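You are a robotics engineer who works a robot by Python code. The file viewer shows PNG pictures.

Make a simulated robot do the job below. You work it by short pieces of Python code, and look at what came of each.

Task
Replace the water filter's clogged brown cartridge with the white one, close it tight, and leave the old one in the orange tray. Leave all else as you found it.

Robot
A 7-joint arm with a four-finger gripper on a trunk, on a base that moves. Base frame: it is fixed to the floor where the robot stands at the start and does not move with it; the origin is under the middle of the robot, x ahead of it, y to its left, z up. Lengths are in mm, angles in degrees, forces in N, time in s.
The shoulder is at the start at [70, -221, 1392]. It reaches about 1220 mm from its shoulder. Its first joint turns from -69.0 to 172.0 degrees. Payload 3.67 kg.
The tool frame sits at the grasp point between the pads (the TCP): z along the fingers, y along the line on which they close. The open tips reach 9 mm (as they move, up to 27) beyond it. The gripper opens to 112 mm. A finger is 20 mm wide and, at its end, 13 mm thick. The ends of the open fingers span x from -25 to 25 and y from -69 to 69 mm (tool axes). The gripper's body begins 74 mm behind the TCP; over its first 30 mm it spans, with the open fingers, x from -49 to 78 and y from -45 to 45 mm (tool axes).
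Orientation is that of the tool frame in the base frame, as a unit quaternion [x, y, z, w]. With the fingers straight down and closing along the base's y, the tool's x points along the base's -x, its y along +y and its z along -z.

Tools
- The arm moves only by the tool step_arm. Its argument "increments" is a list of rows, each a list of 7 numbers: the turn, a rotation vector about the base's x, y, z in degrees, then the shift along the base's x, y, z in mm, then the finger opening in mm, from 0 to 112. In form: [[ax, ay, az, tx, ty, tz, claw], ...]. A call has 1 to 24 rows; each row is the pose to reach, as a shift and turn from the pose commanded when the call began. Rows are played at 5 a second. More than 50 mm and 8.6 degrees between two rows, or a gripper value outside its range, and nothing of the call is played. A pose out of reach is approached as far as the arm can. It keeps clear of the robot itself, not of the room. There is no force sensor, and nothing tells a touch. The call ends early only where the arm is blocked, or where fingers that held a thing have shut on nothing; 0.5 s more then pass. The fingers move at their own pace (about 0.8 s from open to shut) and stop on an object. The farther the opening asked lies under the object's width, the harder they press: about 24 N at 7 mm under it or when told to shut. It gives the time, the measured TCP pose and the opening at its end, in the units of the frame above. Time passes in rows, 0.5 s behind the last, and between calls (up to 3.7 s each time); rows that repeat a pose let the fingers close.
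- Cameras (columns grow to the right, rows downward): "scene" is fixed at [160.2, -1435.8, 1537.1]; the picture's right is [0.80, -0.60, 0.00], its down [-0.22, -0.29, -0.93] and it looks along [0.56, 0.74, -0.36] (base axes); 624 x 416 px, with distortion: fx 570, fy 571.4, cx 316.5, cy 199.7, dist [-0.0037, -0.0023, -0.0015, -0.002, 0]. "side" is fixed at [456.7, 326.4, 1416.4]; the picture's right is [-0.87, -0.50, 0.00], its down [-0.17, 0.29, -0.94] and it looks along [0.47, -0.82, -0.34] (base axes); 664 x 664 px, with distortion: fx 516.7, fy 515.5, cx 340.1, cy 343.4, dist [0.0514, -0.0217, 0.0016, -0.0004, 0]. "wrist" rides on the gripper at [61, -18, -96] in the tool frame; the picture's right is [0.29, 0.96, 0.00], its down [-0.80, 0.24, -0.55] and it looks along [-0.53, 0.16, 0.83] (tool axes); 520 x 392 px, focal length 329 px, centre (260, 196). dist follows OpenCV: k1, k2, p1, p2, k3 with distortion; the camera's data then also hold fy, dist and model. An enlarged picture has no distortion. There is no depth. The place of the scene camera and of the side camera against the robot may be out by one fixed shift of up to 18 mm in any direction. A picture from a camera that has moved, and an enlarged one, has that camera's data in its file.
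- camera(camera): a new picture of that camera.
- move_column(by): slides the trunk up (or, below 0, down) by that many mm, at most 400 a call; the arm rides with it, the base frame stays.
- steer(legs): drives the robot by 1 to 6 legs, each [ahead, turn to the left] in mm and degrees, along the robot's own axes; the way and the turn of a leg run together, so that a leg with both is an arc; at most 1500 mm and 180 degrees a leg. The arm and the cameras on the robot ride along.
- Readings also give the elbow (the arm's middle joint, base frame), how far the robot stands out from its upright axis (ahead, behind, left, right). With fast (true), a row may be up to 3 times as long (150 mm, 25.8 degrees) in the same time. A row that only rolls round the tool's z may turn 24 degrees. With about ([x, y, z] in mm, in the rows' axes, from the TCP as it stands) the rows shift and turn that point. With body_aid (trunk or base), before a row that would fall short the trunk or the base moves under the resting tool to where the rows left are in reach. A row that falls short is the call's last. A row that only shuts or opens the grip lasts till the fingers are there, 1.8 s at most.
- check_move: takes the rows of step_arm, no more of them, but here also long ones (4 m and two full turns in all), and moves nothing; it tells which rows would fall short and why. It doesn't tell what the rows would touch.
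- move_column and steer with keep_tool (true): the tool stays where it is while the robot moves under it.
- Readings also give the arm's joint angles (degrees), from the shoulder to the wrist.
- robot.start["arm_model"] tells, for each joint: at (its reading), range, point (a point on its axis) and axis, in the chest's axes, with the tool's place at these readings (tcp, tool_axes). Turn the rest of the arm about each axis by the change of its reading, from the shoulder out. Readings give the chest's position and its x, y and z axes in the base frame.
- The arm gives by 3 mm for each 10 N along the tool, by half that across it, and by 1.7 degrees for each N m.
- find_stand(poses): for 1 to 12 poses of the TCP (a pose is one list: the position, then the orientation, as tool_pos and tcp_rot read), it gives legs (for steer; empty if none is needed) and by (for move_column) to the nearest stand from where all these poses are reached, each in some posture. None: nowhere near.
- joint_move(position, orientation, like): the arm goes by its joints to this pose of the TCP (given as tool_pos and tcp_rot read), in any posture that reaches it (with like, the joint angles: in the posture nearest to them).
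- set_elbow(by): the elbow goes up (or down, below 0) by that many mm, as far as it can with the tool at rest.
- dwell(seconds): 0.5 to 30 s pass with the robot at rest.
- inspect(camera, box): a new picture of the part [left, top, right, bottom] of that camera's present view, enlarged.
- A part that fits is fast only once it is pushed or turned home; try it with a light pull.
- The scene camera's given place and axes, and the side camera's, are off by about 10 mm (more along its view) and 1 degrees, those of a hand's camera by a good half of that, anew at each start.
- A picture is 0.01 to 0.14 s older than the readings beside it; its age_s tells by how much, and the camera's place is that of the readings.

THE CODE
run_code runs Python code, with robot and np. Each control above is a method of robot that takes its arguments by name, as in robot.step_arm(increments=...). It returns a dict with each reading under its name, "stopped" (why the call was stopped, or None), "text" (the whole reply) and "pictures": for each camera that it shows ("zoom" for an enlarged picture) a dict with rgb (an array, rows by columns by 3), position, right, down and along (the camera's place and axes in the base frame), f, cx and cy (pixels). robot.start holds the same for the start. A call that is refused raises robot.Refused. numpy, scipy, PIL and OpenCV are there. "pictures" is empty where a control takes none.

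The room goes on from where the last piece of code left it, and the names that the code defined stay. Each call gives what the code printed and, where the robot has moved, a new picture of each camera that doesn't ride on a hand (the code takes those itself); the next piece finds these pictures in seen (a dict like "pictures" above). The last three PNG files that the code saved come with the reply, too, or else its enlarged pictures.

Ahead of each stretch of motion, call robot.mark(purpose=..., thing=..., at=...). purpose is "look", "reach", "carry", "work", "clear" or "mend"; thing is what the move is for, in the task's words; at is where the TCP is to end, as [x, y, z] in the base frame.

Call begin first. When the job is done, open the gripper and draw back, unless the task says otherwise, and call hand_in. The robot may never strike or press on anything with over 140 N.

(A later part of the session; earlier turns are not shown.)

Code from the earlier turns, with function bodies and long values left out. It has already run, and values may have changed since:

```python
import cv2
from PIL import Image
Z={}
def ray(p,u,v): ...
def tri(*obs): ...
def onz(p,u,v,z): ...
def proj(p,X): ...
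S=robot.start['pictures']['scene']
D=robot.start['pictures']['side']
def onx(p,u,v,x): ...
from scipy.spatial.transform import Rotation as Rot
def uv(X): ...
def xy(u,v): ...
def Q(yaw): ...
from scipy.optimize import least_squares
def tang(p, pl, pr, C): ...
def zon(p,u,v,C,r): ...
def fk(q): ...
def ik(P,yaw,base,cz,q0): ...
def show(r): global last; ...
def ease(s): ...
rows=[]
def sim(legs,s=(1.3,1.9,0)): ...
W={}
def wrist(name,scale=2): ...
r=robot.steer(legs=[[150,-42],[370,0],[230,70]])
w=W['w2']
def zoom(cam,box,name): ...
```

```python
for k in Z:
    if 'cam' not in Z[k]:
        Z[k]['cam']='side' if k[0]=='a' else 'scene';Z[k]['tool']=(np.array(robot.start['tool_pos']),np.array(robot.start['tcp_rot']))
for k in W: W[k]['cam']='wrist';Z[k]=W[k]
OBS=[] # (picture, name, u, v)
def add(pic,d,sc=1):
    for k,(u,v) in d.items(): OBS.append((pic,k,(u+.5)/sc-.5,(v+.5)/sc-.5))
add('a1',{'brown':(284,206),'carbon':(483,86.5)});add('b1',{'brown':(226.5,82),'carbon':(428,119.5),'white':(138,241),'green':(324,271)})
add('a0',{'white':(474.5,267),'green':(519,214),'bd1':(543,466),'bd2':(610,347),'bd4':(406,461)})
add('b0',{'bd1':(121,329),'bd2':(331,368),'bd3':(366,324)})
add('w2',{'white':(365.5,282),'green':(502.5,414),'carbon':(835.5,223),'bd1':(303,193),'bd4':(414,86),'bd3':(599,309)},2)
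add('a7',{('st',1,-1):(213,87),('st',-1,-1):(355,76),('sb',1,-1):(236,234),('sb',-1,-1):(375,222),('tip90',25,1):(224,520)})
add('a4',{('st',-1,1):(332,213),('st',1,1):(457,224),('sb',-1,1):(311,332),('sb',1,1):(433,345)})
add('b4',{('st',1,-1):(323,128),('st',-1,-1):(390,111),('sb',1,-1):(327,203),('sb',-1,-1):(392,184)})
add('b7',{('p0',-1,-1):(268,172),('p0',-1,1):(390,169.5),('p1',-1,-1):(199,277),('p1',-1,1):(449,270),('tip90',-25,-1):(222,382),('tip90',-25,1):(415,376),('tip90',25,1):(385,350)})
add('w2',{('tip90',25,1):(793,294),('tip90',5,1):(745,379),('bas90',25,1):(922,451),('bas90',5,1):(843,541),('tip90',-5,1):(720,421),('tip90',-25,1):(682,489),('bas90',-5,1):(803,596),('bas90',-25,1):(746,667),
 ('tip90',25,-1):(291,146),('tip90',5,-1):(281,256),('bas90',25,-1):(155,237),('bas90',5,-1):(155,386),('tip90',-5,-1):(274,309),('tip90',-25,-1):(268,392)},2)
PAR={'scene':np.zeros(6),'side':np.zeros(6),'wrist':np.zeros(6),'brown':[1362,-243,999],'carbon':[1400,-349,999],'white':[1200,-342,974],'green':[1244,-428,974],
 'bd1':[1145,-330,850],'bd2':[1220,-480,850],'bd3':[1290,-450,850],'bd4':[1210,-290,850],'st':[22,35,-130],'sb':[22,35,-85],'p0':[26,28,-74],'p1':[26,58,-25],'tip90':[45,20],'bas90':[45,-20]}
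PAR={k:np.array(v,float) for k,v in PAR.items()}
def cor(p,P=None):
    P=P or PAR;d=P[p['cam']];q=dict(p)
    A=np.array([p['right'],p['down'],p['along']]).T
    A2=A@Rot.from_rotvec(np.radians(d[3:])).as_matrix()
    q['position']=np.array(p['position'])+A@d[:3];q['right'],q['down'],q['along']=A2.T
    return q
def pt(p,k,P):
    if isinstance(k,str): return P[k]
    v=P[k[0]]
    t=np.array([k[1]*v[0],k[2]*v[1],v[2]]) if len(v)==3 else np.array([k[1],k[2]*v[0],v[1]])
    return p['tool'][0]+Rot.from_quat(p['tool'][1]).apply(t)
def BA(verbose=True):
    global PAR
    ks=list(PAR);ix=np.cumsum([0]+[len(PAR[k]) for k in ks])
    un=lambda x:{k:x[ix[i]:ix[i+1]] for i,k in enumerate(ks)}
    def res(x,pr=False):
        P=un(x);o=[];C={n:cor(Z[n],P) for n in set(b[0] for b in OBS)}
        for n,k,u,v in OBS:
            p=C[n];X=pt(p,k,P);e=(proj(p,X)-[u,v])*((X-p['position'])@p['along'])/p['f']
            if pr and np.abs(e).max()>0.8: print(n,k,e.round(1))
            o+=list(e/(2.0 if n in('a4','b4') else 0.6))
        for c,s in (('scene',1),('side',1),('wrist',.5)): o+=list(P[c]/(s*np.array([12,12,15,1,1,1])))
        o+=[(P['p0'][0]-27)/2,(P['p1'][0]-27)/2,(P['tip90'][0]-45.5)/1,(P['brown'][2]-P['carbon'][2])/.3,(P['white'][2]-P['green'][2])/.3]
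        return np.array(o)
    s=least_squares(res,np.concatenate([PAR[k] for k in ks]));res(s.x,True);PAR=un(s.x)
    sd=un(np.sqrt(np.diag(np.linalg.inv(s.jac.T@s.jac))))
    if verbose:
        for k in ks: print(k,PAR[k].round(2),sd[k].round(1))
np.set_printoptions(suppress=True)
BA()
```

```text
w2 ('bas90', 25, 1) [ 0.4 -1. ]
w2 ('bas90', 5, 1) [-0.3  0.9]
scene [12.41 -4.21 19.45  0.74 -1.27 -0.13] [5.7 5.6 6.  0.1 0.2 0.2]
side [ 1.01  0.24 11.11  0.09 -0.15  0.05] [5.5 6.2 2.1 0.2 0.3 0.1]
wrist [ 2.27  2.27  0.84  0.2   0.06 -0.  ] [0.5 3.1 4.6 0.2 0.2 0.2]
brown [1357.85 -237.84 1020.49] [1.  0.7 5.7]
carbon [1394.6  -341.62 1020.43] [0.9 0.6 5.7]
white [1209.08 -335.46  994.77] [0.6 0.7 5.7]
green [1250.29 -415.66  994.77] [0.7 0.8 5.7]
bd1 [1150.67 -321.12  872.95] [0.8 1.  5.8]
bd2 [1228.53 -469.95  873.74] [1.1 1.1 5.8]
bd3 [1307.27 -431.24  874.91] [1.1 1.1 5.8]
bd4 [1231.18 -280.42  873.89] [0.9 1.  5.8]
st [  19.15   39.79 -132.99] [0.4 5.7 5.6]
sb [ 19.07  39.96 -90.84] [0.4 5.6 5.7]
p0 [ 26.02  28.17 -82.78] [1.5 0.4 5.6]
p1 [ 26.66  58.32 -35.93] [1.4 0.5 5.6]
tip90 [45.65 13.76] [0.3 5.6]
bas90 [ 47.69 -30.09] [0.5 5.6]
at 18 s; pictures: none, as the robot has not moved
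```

```python
cur={'p':np.array(last['tool_pos'],float),'yaw':-119.23,'g':90.}
def play(poses,**kw):
    # poses: absolute [x,y,z,yaw,grip]
    rows=[[0,0,float(q[3]-cur['yaw']),*[float(t) for t in np.array(q[:3])-cur['p']],float(q[4])] for q in poses]
    r=robot.step_arm(increments=rows,**kw)
    q=poses[-1];cur.update(p=np.array(q[:3],float),yaw=q[3],g=q[4]);show(r)
    if r['stopped']: print(r['text'])
    return r
def now(): return np.r_[cur['p'],cur['yaw'],cur['g']]
def line(a,b,n,k=0.7):
    a=np.array(a,float);b=np.array(b,float)
    return [a+(b-a)*((1-k)*i/n+k*ease(i/n)) for i in range(1,n+1)]
robot.mark(purpose='reach',thing="water filter's housing over the brown cartridge",at=[1358,-238,1015])
play(line(now(),[1358,-238,1066,-160,84],8))
wrist('w3');Z['w3']=W['w3'];Z['w3']['cam']='wrist'
def zat(cam,X,name,w=None):
    p=cor(dict(S if cam=='scene' else D,cam=cam));u,v=proj(p,X)
    w=w or (104 if cam=='scene' else 110);h=w*2/3 if cam=='scene' else w
    W_,H_=(624,416) if cam=='scene' else (664,664)
    u=np.clip(u,w/2,W_-w/2);v=np.clip(v,h/2,H_-h/2)
    return zoom(cam,[int(u-w/2),int(v-h/2),int(u+w/2),int(v+h/2)],name)
zat('side',[1358,-238,1100],'a8',120);zat('scene',[1358,-238,1080],'b8');
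```

```text
t 20.1 stop None pos [1358.4, -238.2, 1065.6] yaw/tilt [-159.96    0.     -0.  ] open 84.1
  q [146.2, -14.0, -17.2, 112.4, 32.0, -41.9, 156.7] elbow uv [ 872. -568.] 1623.1 base [628.4, -328.6, 28.9] chest z 1221.6 out [771.0, 280.0, 300.0, 341.0]
at 20 s; pictures: scene, side, w3.png, a8.png, b8.png
```

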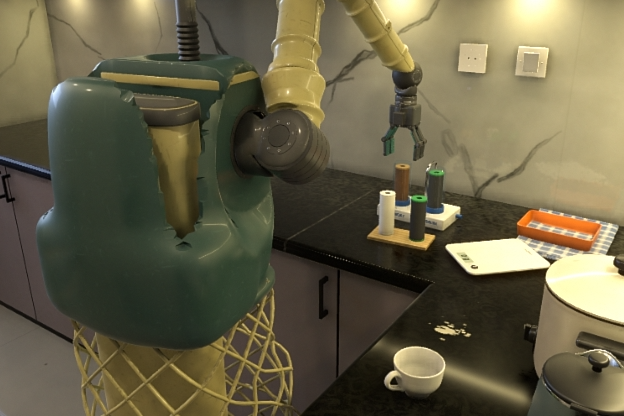

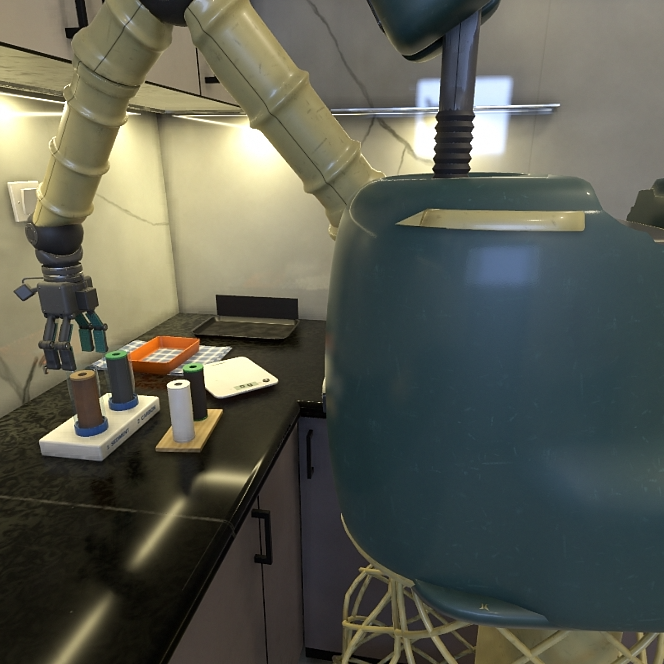

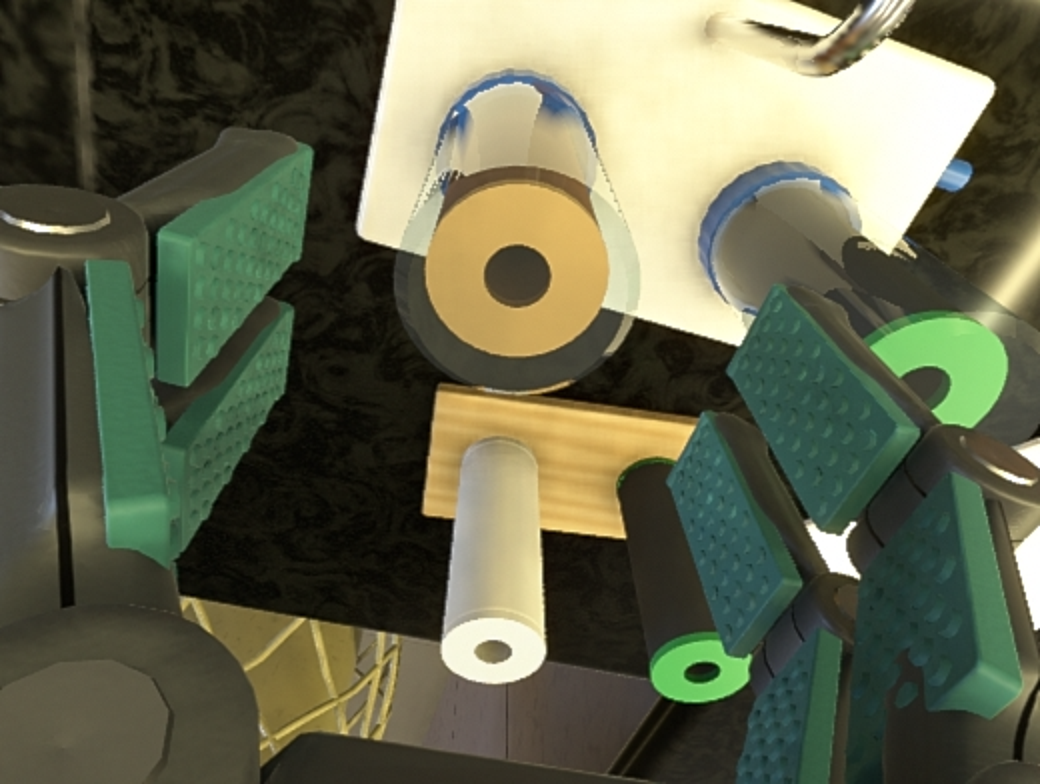

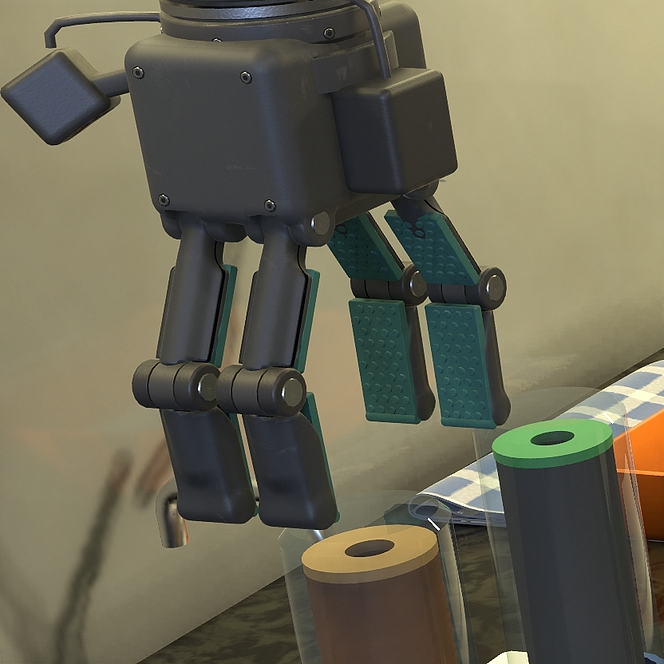

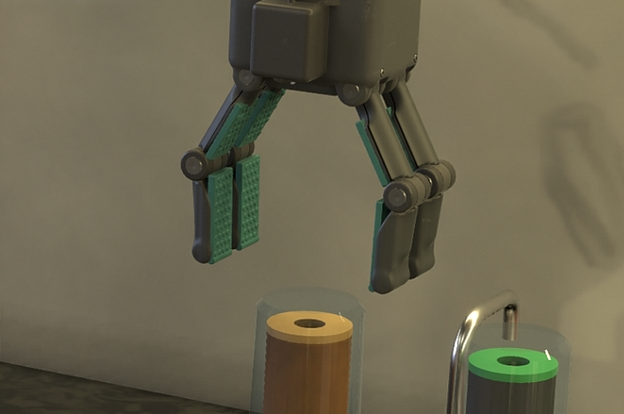

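```python
add('w3',{'brown':(517.5,275.5),'white':(493,650.5),'green':(702,671),'bd1':(421,515),'bd4':(439,388)},2)
add('w3',{('tip84',25,1):(774,286),('tip84',5,1):(727,371),('tip84',-5,1):(704,412),('tip84',-25,1):(667,480),('tip84',25,-1):(314,149),('tip84',5,-1):(303,259),('tip84',-5,-1):(294,310),('tip84',-25,-1):(288,392)},2)
add('a8',{('st',1,-1):(139,73),('st',-1,-1):(246,77),('sb',1,-1):(164,200),('sb',-1,-1):(269.5,205.5),('p0',-1,-1):(320,223),('p84',-1,-1):(293,391),('p84',-1,1):(496,287),
  ('tip84',25,1):(366,420),('tip84',5,1):(415,423),('tip84',-5,1):(441,425),('tip84',-25,1):(491,428),'brown':(370.5,549),'carbon':(552,438)})
add('b8',{('p0',-1,-1):(246,78),('p0',-1,1):(349,91),('p84',-1,-1):(191.5,165),('p84',-1,1):(396.5,197),('tip84',-25,-1):(212,264),('tip84',25,-1):(258,240),('tip84',-25,1):(369,290),'brown':(310,323),'carbon':(514,361)})
PAR['tip84']=np.array([42.5,20]);PAR['p84']=np.array([26.5,55,-30.])
EXTRA=[lambda P:(P['tip90'][1]-18)/.2]
def BA(verbose=True,thr=0.8):
    global PAR
    ks=list(PAR);ix=np.cumsum([0]+[len(PAR[k]) for k in ks])
    un=lambda x:{k:x[ix[i]:ix[i+1]] for i,k in enumerate(ks)}
    def res(x,pr=False):
        P=un(x);o=[];C={n:cor(Z[n],P) for n in set(b[0] for b in OBS)}
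        for n,k,u,v in OBS:
            p=C[n];X=pt(p,k,P);e=(proj(p,X)-[u,v])*((X-p['position'])@p['along'])/p['f']
            if pr and np.abs(e).max()>thr: print(n,k,e.round(1))
            o+=list(e/(3.0 if n in('a4','b4') else 1.2 if n in('a7','b7','w2') else 0.6))
        for c,s in (('scene',1),('side',1),('wrist',.5)): o+=list(P[c]/(s*np.array([12,12,15,1,1,1])))
        o+=[(P['p0'][0]-27)/2,(P['p1'][0]-27)/2,(P['tip90'][0]-45.5)/1,(P['brown'][2]-P['carbon'][2])/.3,(P['white'][2]-P['green'][2])/.3]+[f(P) for f in EXTRA]
        return np.array(o)
    s=least_squares(res,np.concatenate([PAR[k] for k in ks]));res(s.x,True);PAR=un(s.x)
    sd=un(np.sqrt(np.diag(np.linalg.inv(s.jac.T@s.jac))))
    if verbose:
        for k in ks: print(k,PAR[k].round(2),sd[k].round(1))
BA()
def overlay(name,circles,out=None,sc=1):
    p=cor(Z[name]);im=cv2.resize(np.ascontiguousarray(p['rgb']),None,fx=sc,fy=sc,interpolation=cv2.INTER_CUBIC)
    for (x,y,z,r_) in circles:
        for t in np.linspace(0,2*np.pi,48,endpoint=False):
            u,v=(proj(p,[x+r_*np.cos(t),y+r_*np.sin(t),z])+.5)*sc-.5
            cv2.circle(im,(int(u*16),int(v*16)),12,(255,0,0),-1,cv2.LINE_AA,4)
    Image.fromarray(im).save((out or name+'_o')+'.png');return im
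B=PAR['brown'].copy()
cs=[(B[0],B[1],B[2],22.3),(B[0],B[1],B[2]+13,25.5),(B[0],B[1],B[2]-106.5,30.8),(B[0],B[1],B[2]-123.5,30.8)]
overlay('a1',cs);overlay('b1',cs,sc=2);overlay('w3',cs,sc=2);
```

```text
w2 white [0.9 0.7]
w2 carbon [0.7 1.1]
w2 bd1 [-0.6  1.3]
w2 bd4 [0.6 1.1]
a7 ('st', 1, -1) [-0.1 -0.8]
a7 ('tip90', 25, 1) [-0.2  0.9]
b4 ('st', 1, -1) [1.4 1.2]
b4 ('st', -1, -1) [0.9 0.4]
b4 ('sb', 1, -1) [2.1 1. ]
b4 ('sb', -1, -1) [1.8 0.3]
b7 ('p0', -1, 1) [-0.9 -0.9]
b7 ('tip90', -25, -1) [-1.5  0.6]
w2 ('tip90', 25, 1) [0.8 0.8]
w2 ('tip90', 5, 1) [0.5 1. ]
w2 ('bas90', 25, 1) [ 0.9 -0.7]
w2 ('bas90', 5, 1) [0.5 0.9]
w2 ('tip90', -5, 1) [1.1 0.2]
w2 ('tip90', -25, 1) [0.8 0.2]
w2 ('bas90', -5, 1) [ 1.4 -1. ]
w2 ('bas90', -25, 1) [ 1.  -0.7]
w2 ('tip90', 25, -1) [1.2 1.2]
w2 ('tip90', 5, -1) [1.  1.2]
w2 ('bas90', 25, -1) [1.1 1.1]
w2 ('bas90', 5, -1) [1.3 0.9]
w2 ('tip90', -5, -1) [1.4 0.2]
w2 ('tip90', -25, -1) [0.9 0.5]
w3 bd1 [ 0.5 -0.9]
w3 ('tip84', 5, -1) [-0.9 -0.1]
w3 ('tip84', -25, -1) [-1.1  0.1]
b8 ('tip84', -25, -1) [ 0.9 -0.2]
scene [ 8.08 -0.71 27.72  0.79 -1.08  0.05] [2.6 2.5 4.3 0.1 0.1 0.1]
side [ 1.05  0.95 12.68 -0.01 -0.15 -0.02] [3.4 3.3 1.4 0.2 0.2 0.1]
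wrist [ 1.04 -1.04  2.48 -0.    0.14  0.16] [0.5 0.5 0.7 0.1 0.2 0.1]
brown [1358.38 -238.6  1016.88] [0.4 0.4 0.6]
carbon [1394.95 -342.16 1016.79] [0.6 0.4 0.7]
white [1209.08 -335.62  991.61] [0.6 0.6 0.7]
green [1250.06 -415.74  991.59] [0.6 0.6 0.7]
bd1 [1149.76 -321.1   871.  ] [0.7 0.7 0.9]
bd2 [1227.7  -469.54  870.99] [0.8 0.8 1. ]
bd3 [1306.76 -430.94  871.95] [1.2 1.  1.1]
bd4 [1231.3  -280.85  870.47] [0.7 0.7 0.9]
st [  18.99   40.81 -130.58] [0.4 0.7 0.8]
sb [ 18.97  40.88 -88.6 ] [0.4 0.7 0.8]
p0 [ 26.02  27.74 -79.21] [0.6 0.4 0.7]
p1 [ 27.54  58.11 -32.09] [1.7 0.9 1.1]
tip90 [46.17 18.  ] [0.4 0.2]
bas90 [ 48.6  -25.51] [0.7 1. ]
tip84 [42.05 17.8 ] [0.2 0.6]
p84 [ 26.63  55.38 -31.29] [0.5 0.4 0.6]
at 20 s; pictures: a1_o.png, b1_o.png, w3_o.png
```

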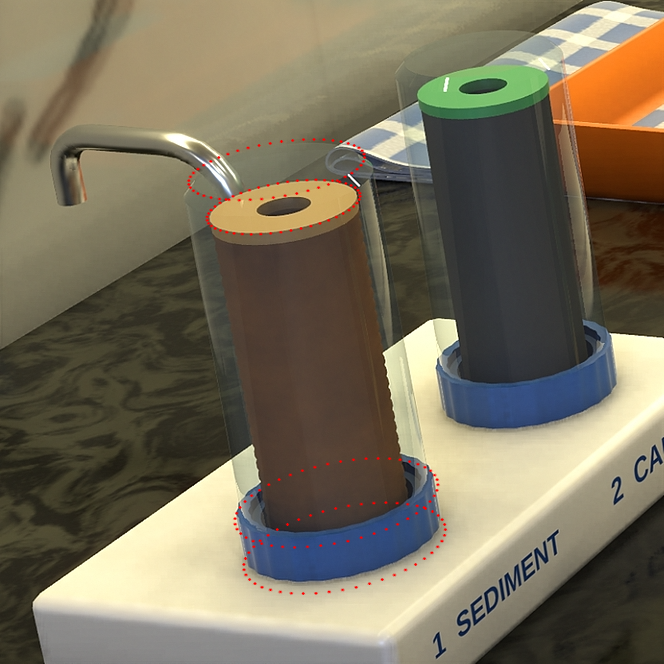

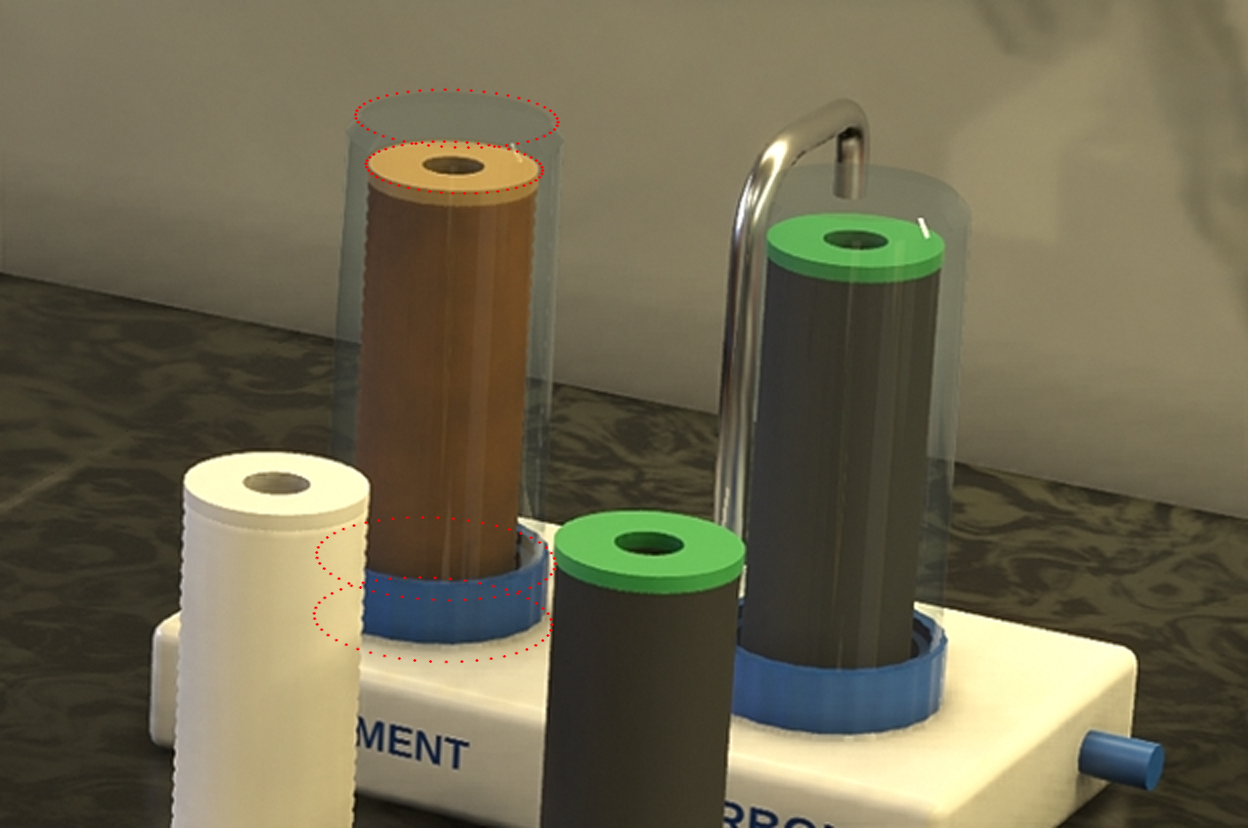

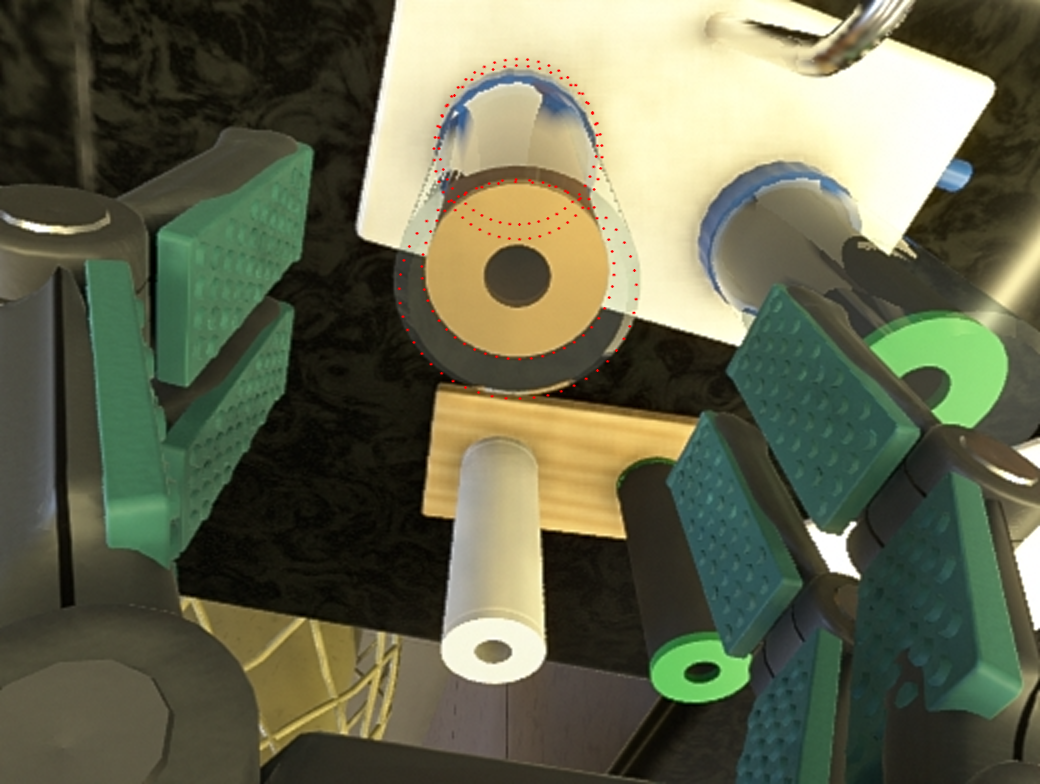

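```python
AX=np.array([1358.0,-238.2])
g=[*AX,1015,-166,78]
play(line(now(),g,5)+[[*AX,1015,-166,0]])
def look(tag,X=None,w=110):
    X=X if X is not None else [AX[0],AX[1],965]
    a=zat('side',X,'a'+tag,w);b=zat('scene',X,'b'+tag,w);wrist('w'+tag);Z['w'+tag]=W['w'+tag];Z['w'+tag]['cam']='wrist'
look('9')
```

```text
t 22.4 stop None pos [1357.2, -238.9, 1015.7] yaw/tilt [-165.99    0.     -0.  ] open 54.2
  q [141.8, -13.8, -17.1, 113.0, 36.1, -37.7, 159.4] elbow uv [ 902. -563.] 1597.9 base [628.4, -328.6, 28.9] chest z 1221.6 out [770.0, 280.0, 300.0, 343.0]
at 22 s; pictures: scene, side, a9.png, b9.png, w9.png
```

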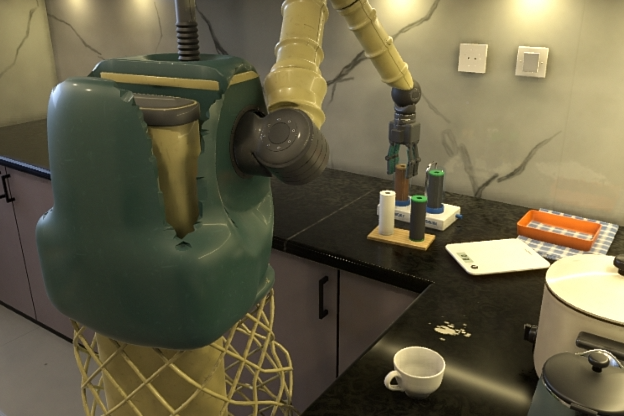

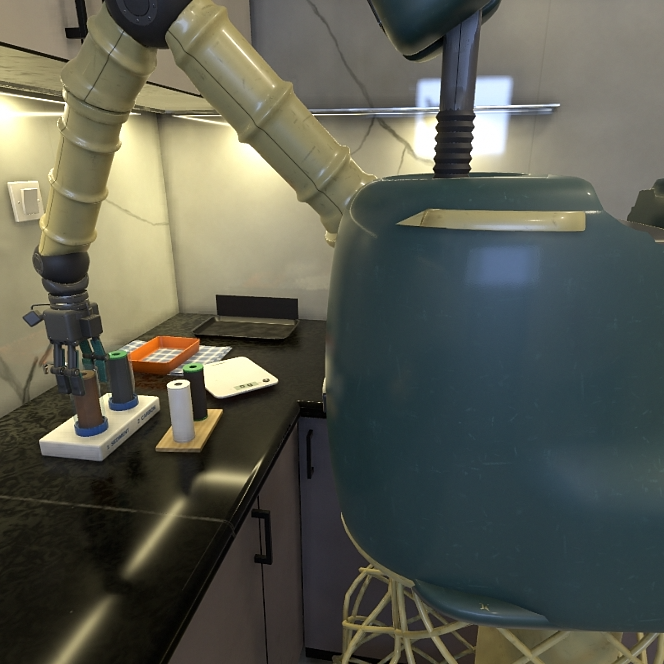

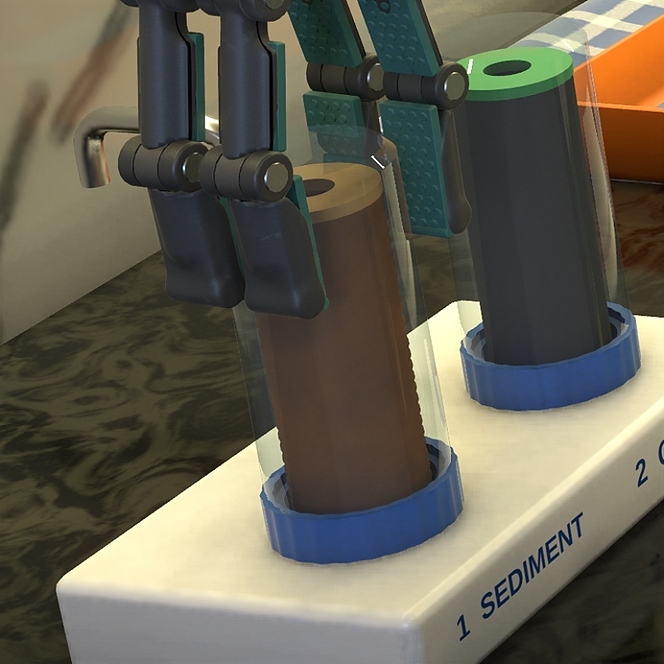

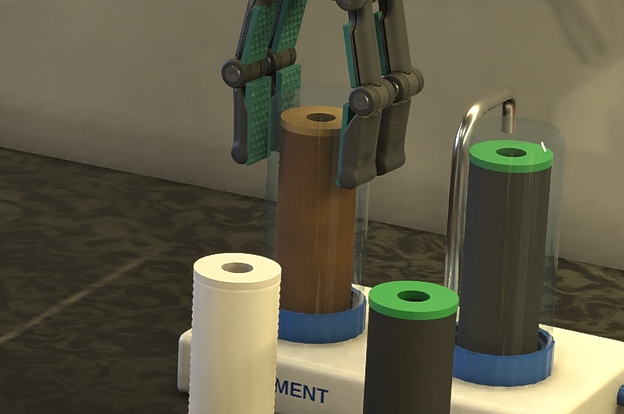

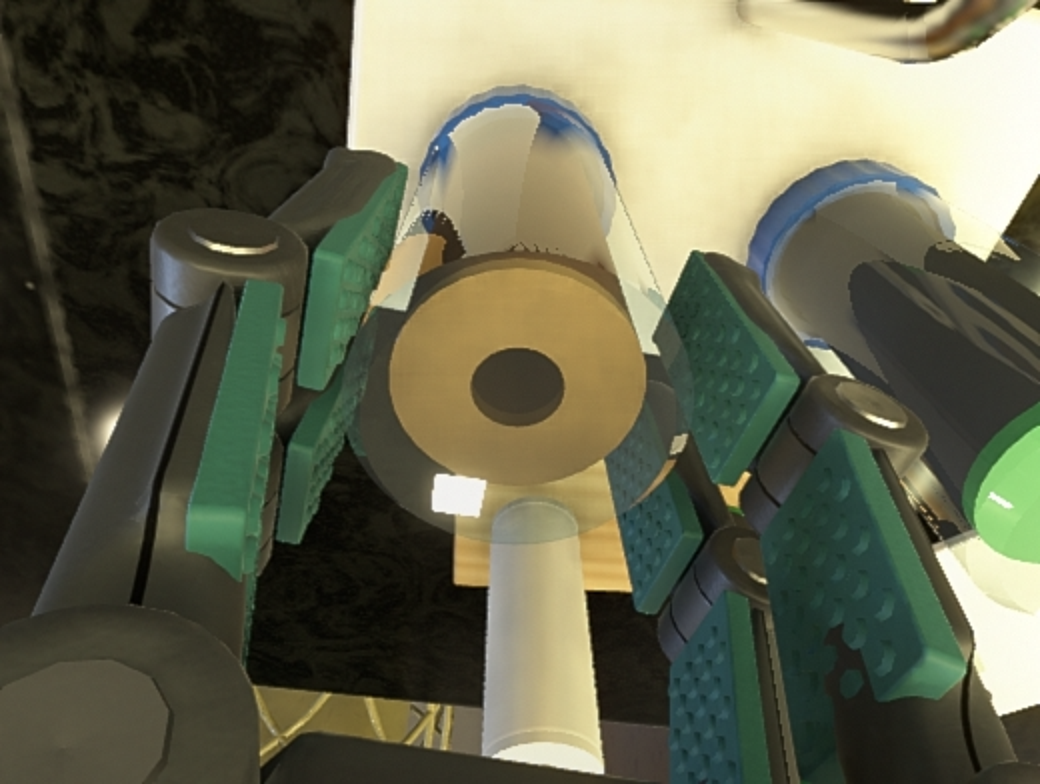

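```python
robot.mark(purpose='work',thing="water filter's housing: unscrew it",at=[AX[0],AX[1],1019])
play(line(now(),[*AX,1016.2,-66,0],7))
look('10')
```

```text
t 24.2 stop None pos [1357.8, -237.2, 1016.6] yaw/tilt [-66.33  -0.41   0.  ] open 53.8
  q [145.0, 4.2, -2.9, 113.0, -3.8, -31.6, 93.4] elbow uv [ 911. -718.] 1623.4 base [628.3, -328.6, 28.9] chest z 1222.3 out [738.0, 280.0, 300.0, 325.0]
at 24 s; pictures: scene, side, a10.png, b10.png, w10.png
```

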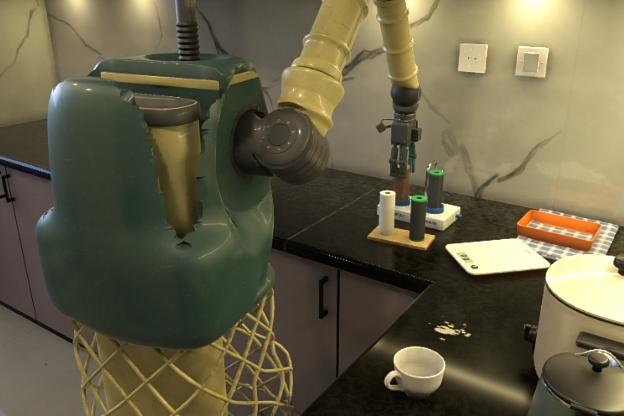

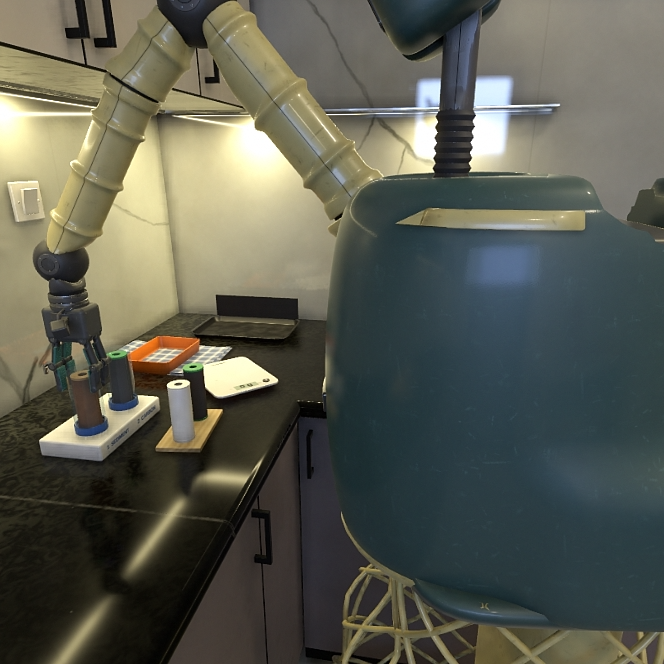

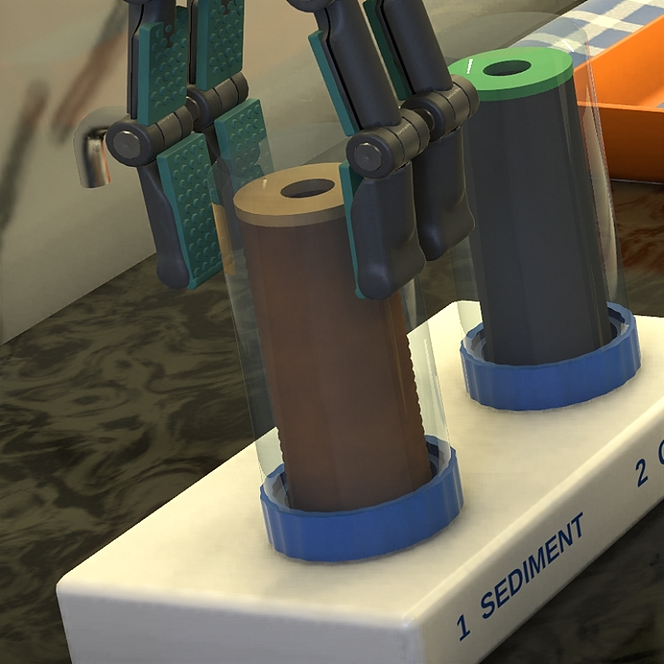

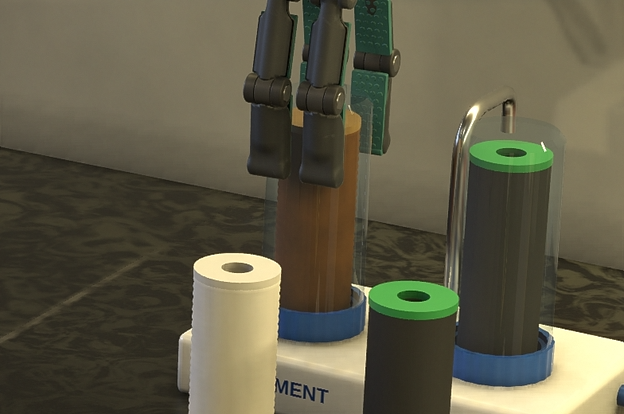

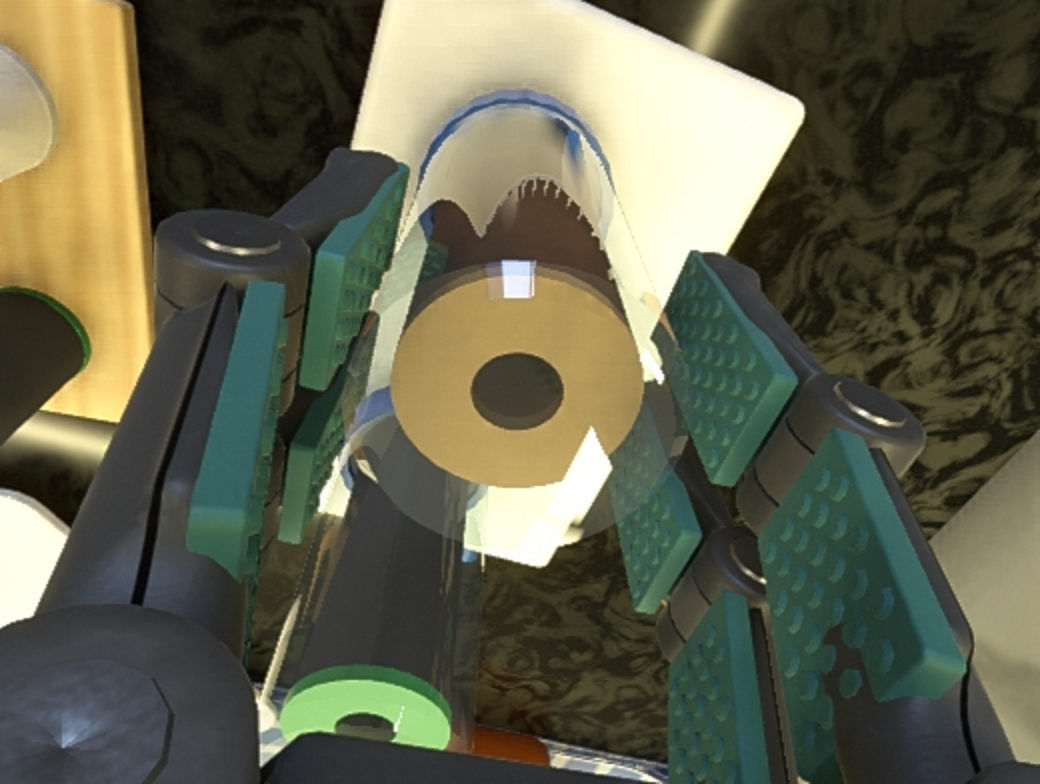

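```python
def edges(name,cols=range(310,420,4)):
    im=Z[name]['rgb'].astype(float);b=cv2.GaussianBlur(im[...,2]-im[...,0],(0,0),1.0);T=[];Bo=[]
    for c in cols:
        s=b[440:600,c];m=s>0.5*np.percentile(s,90)
        i=np.where(m)[0];g=np.gradient(s)
        def cen(j,sg):
            k=np.arange(max(j-6,0),min(j+7,len(s)));w=np.clip(sg*g[k],0,None)**2;return 440+(k*w).sum()/w.sum()
        T.append(cen(i[0],1));Bo.append(cen(i[-1],-1))
    return np.array(T),np.array(Bo)
pa=cor(Z['a9']);ppm=abs(proj(pa,[1334,-223,914])[1]-proj(pa,[1334,-223,915])[1])
E0=edges('a9')
def rise(name):
    E=edges(name);return [round(float(np.median(E0[i]-E[i])/ppm),2) for i in (0,1)]
print(ppm,rise('a10'))
print(robot.check_move(increments=[[0,0,20*i,0,0,0.16*i,0] for i in range(1,15)])['text'])
```

```text
2.7365666489877185 [0.8, 0.71]
every row is in reach
at 24 s; pictures: scene, side
```

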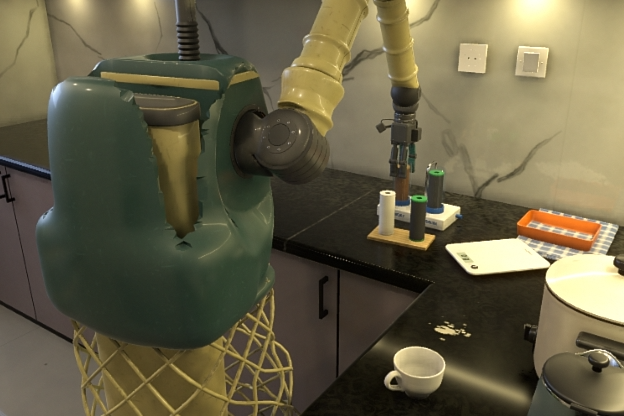

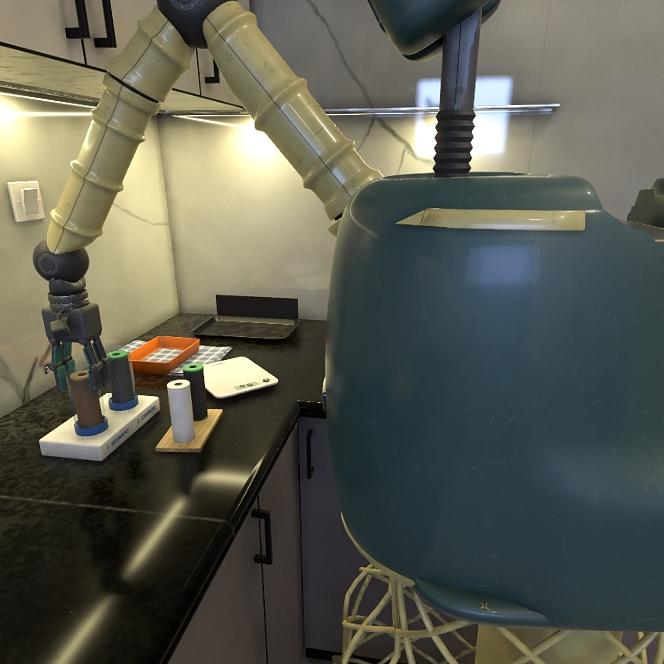

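```python
play(line(now(),[*AX,1019.6,194,0],13,k=0.3))
look('11');print(rise('a11'))
```

```text
t 27.2 stop None pos [1358.1, -238.6, 1017.7] yaw/tilt [-165.99   -0.09    0.24] open 53.8
  q [132.0, 45.2, 36.4, 113.0, -69.3, -61.4, -116.4] elbow uv [  935. -1033.] 1457.9 base [628.4, -328.6, 28.9] chest z 1223.3 out [771.0, 280.0, 300.0, 674.0]
[3.03, 1.91]
at 27 s; pictures: scene, side, a11.png, b11.png, w11.png
```

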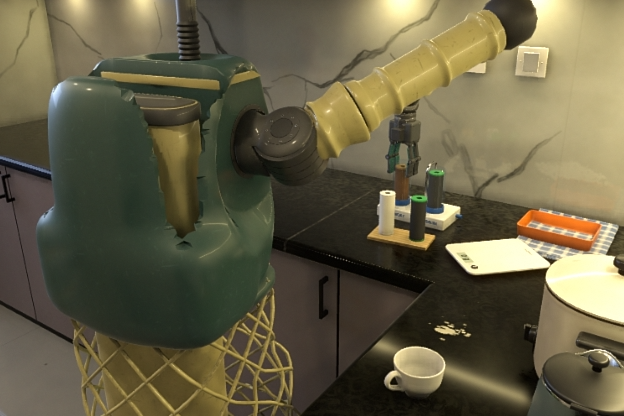

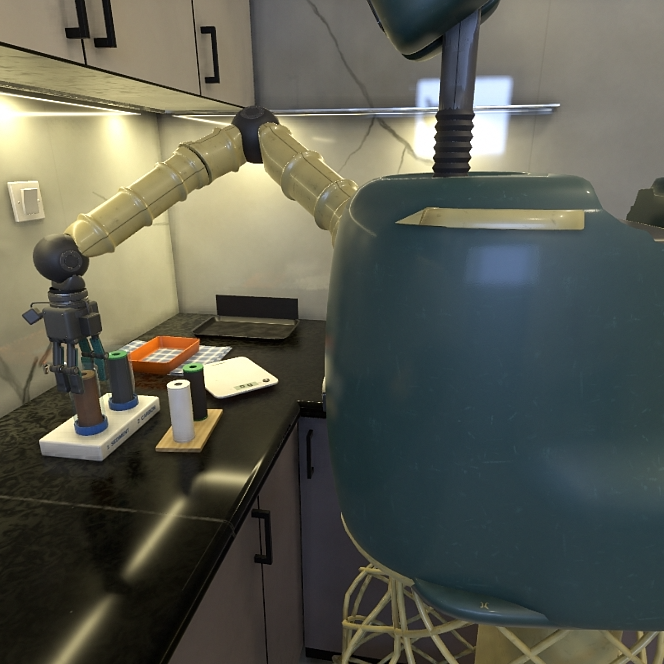

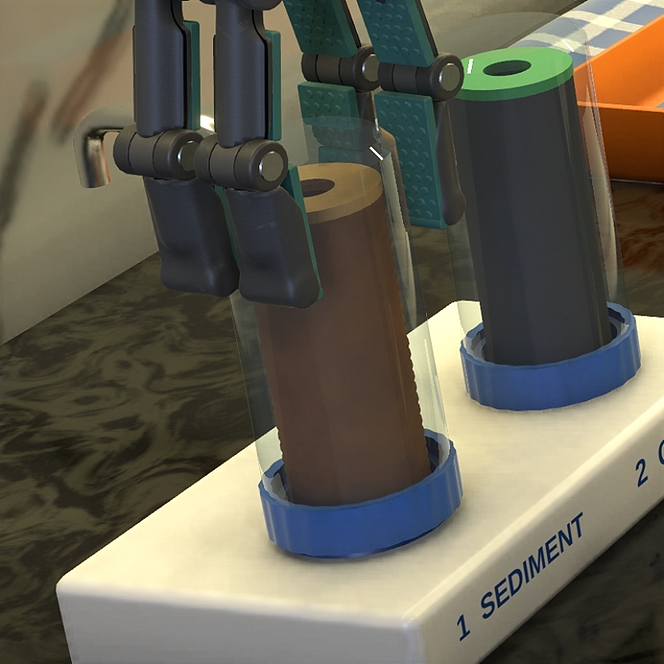

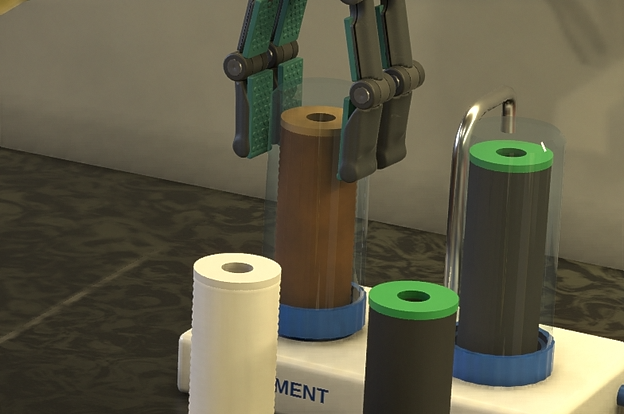

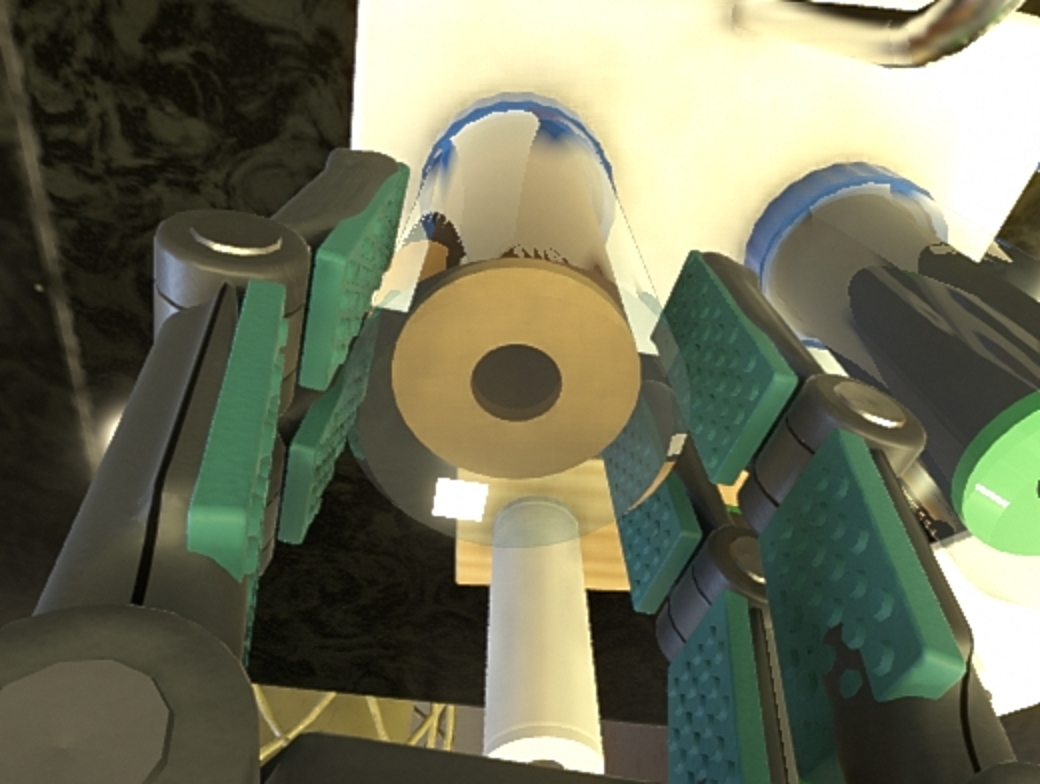

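```python
print(robot.check_move(increments=[[0,0,15*i,0,0,0.16*i,0] for i in range(1,8)])['text'])
```

```text
would fall short: row 5, 6, 7 (row 5: joint 7 at its end (1 is at the shoulder); short by 0.0 mm and 14.0 degrees; another posture of the arm reaches the last pose; with body_aid the robot looks for a place from which the rows are in reach)
at 27 s; pictures: scene, side
```

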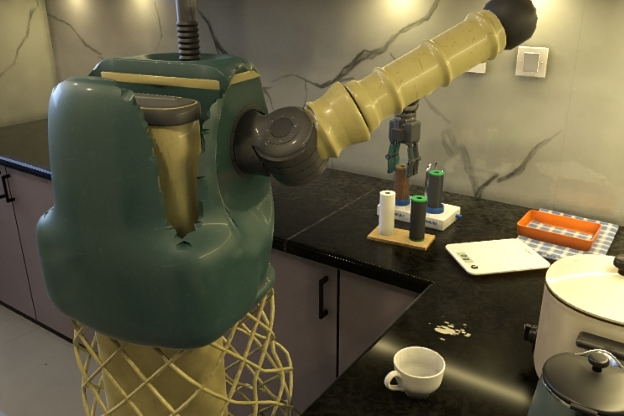

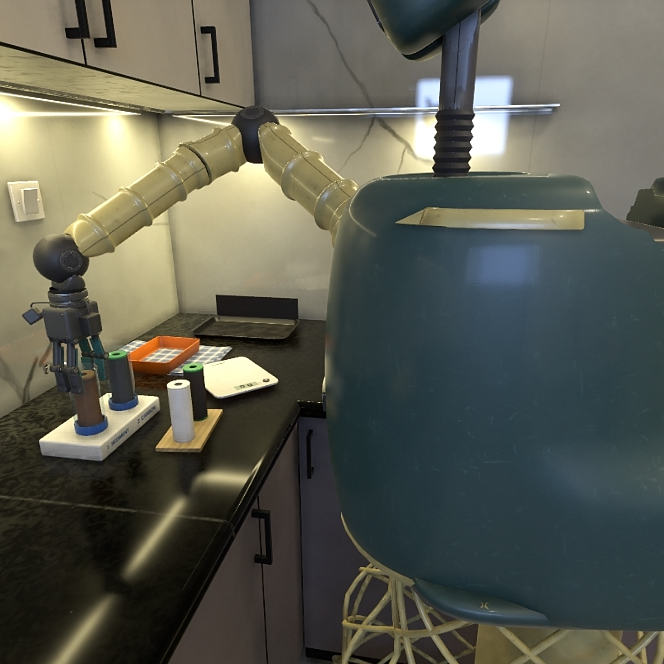

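```python
play(line(now(),[*AX,1021.0,244,0],3,k=0.3))
look('12');print(rise('a12'))
```

```text
t 28.1 stop None pos [1358.3, -238.6, 1018.1] yaw/tilt [-116.24    0.26   -0.02] open 53.8
  q [128.6, 48.0, 41.9, 112.8, -72.0, -65.7, -164.8] elbow uv [  939. -1048.] 1430.1 base [628.4, -328.6, 28.9] chest z 1221.5 out [748.0, 280.0, 300.0, 691.0]
[3.54, 1.96]
at 28 s; pictures: scene, side, a12.png, b12.png, w12.png
```

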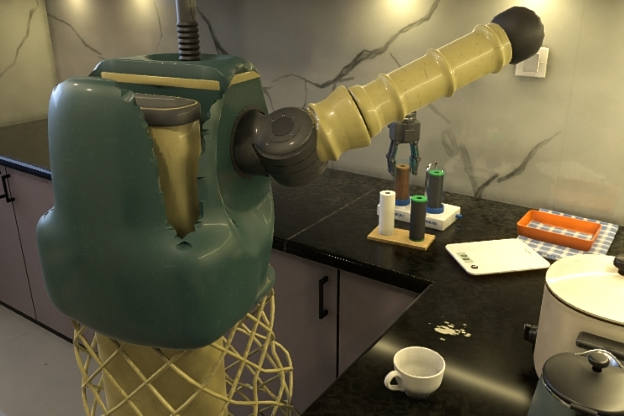

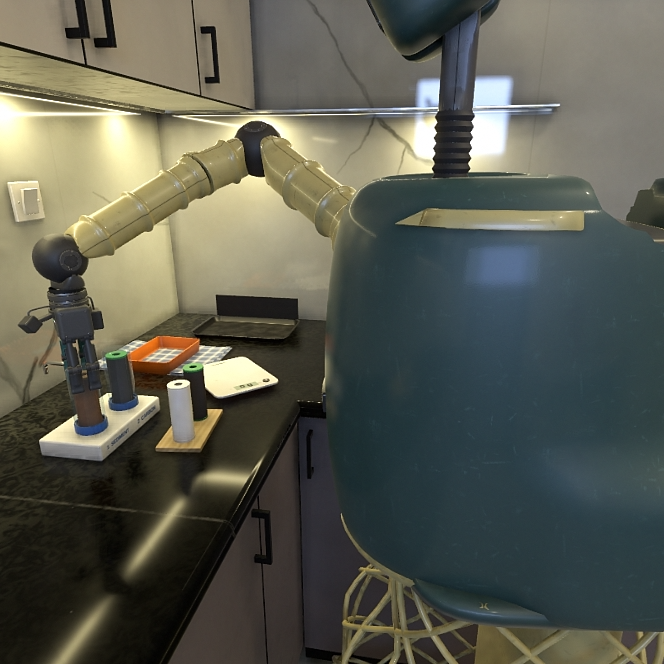

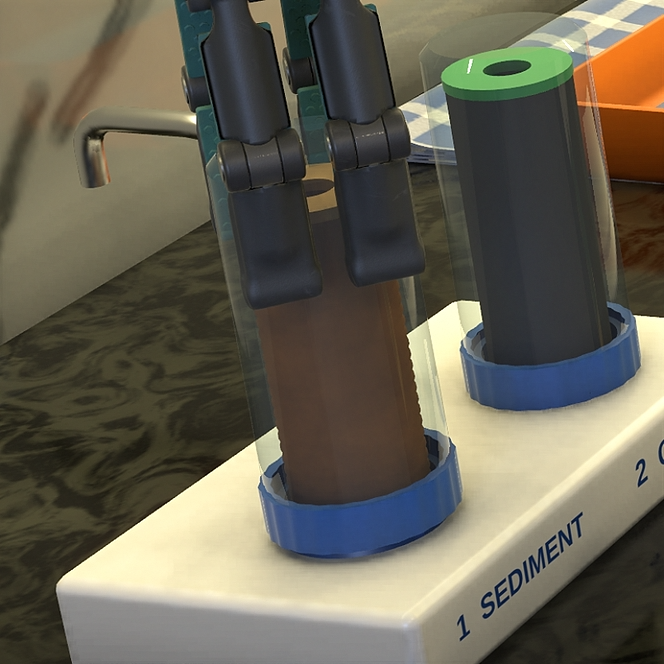

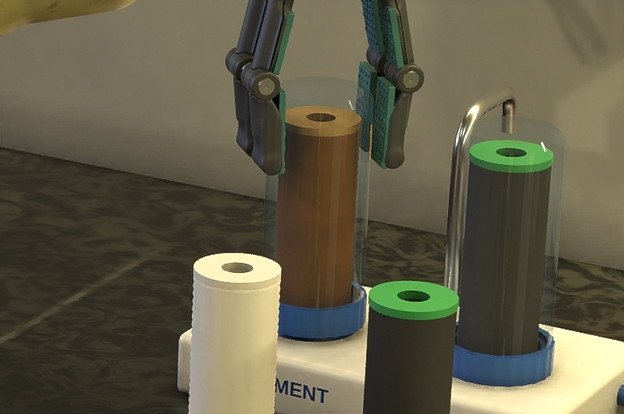

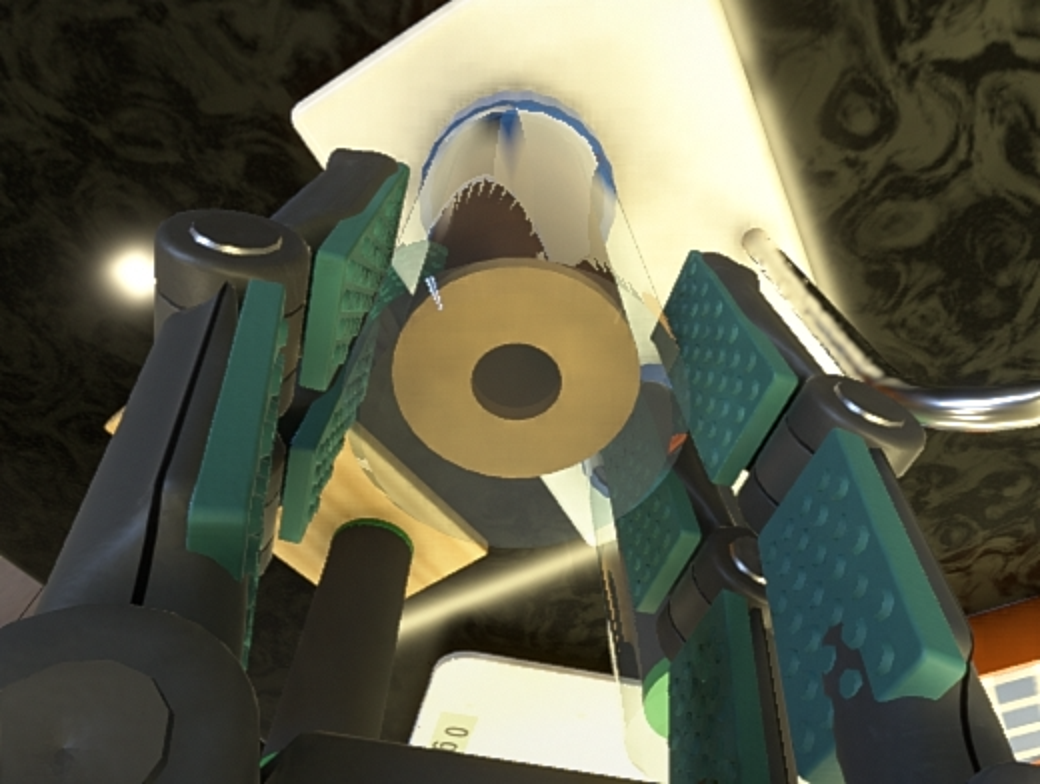

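```python
sp=onz(cor(Z['w12']),758/2,241/2,898);print('spout foot',sp,np.linalg.norm(sp[:2]-AX))
a=[*AX,1019,244,72];b=[*AX,1018.5,-116,72]
ps=[[*AX,1021,244,72]]+line([*AX,1021,244,72],b,17,k=0.2)+[[*AX,1018.5,-116,0]]
def chk(poses):
    rows=[[0,0,float(q[3]-cur['yaw']),*[float(t) for t in np.array(q[:3])-cur['p']],float(q[4])] for q in poses]
    t=robot.check_move(increments=rows)['text'];print(t);return t.startswith('every')
if chk(ps) and np.linalg.norm(sp[:2]-AX)>68:
    play(ps);look('13');print(rise('a13'))
```

```text
spout foot [1437.1 -270.3  898. ] 85.36521539831072
every row is in reach
t 33.3 stop None pos [1358.3, -236.3, 1018.5] yaw/tilt [-115.99   -0.16   -0.04] open 54.0
  q [144.4, -3.6, -8.8, 112.9, 14.6, -32.9, 127.3] elbow uv [ 905. -653.] 1623.5 base [628.4, -328.6, 28.9] chest z 1221.2 out [748.0, 280.0, 300.0, 332.0]
[3.49, 1.99]
at 33 s; pictures: scene, side, a13.png, b13.png, w13.png
```

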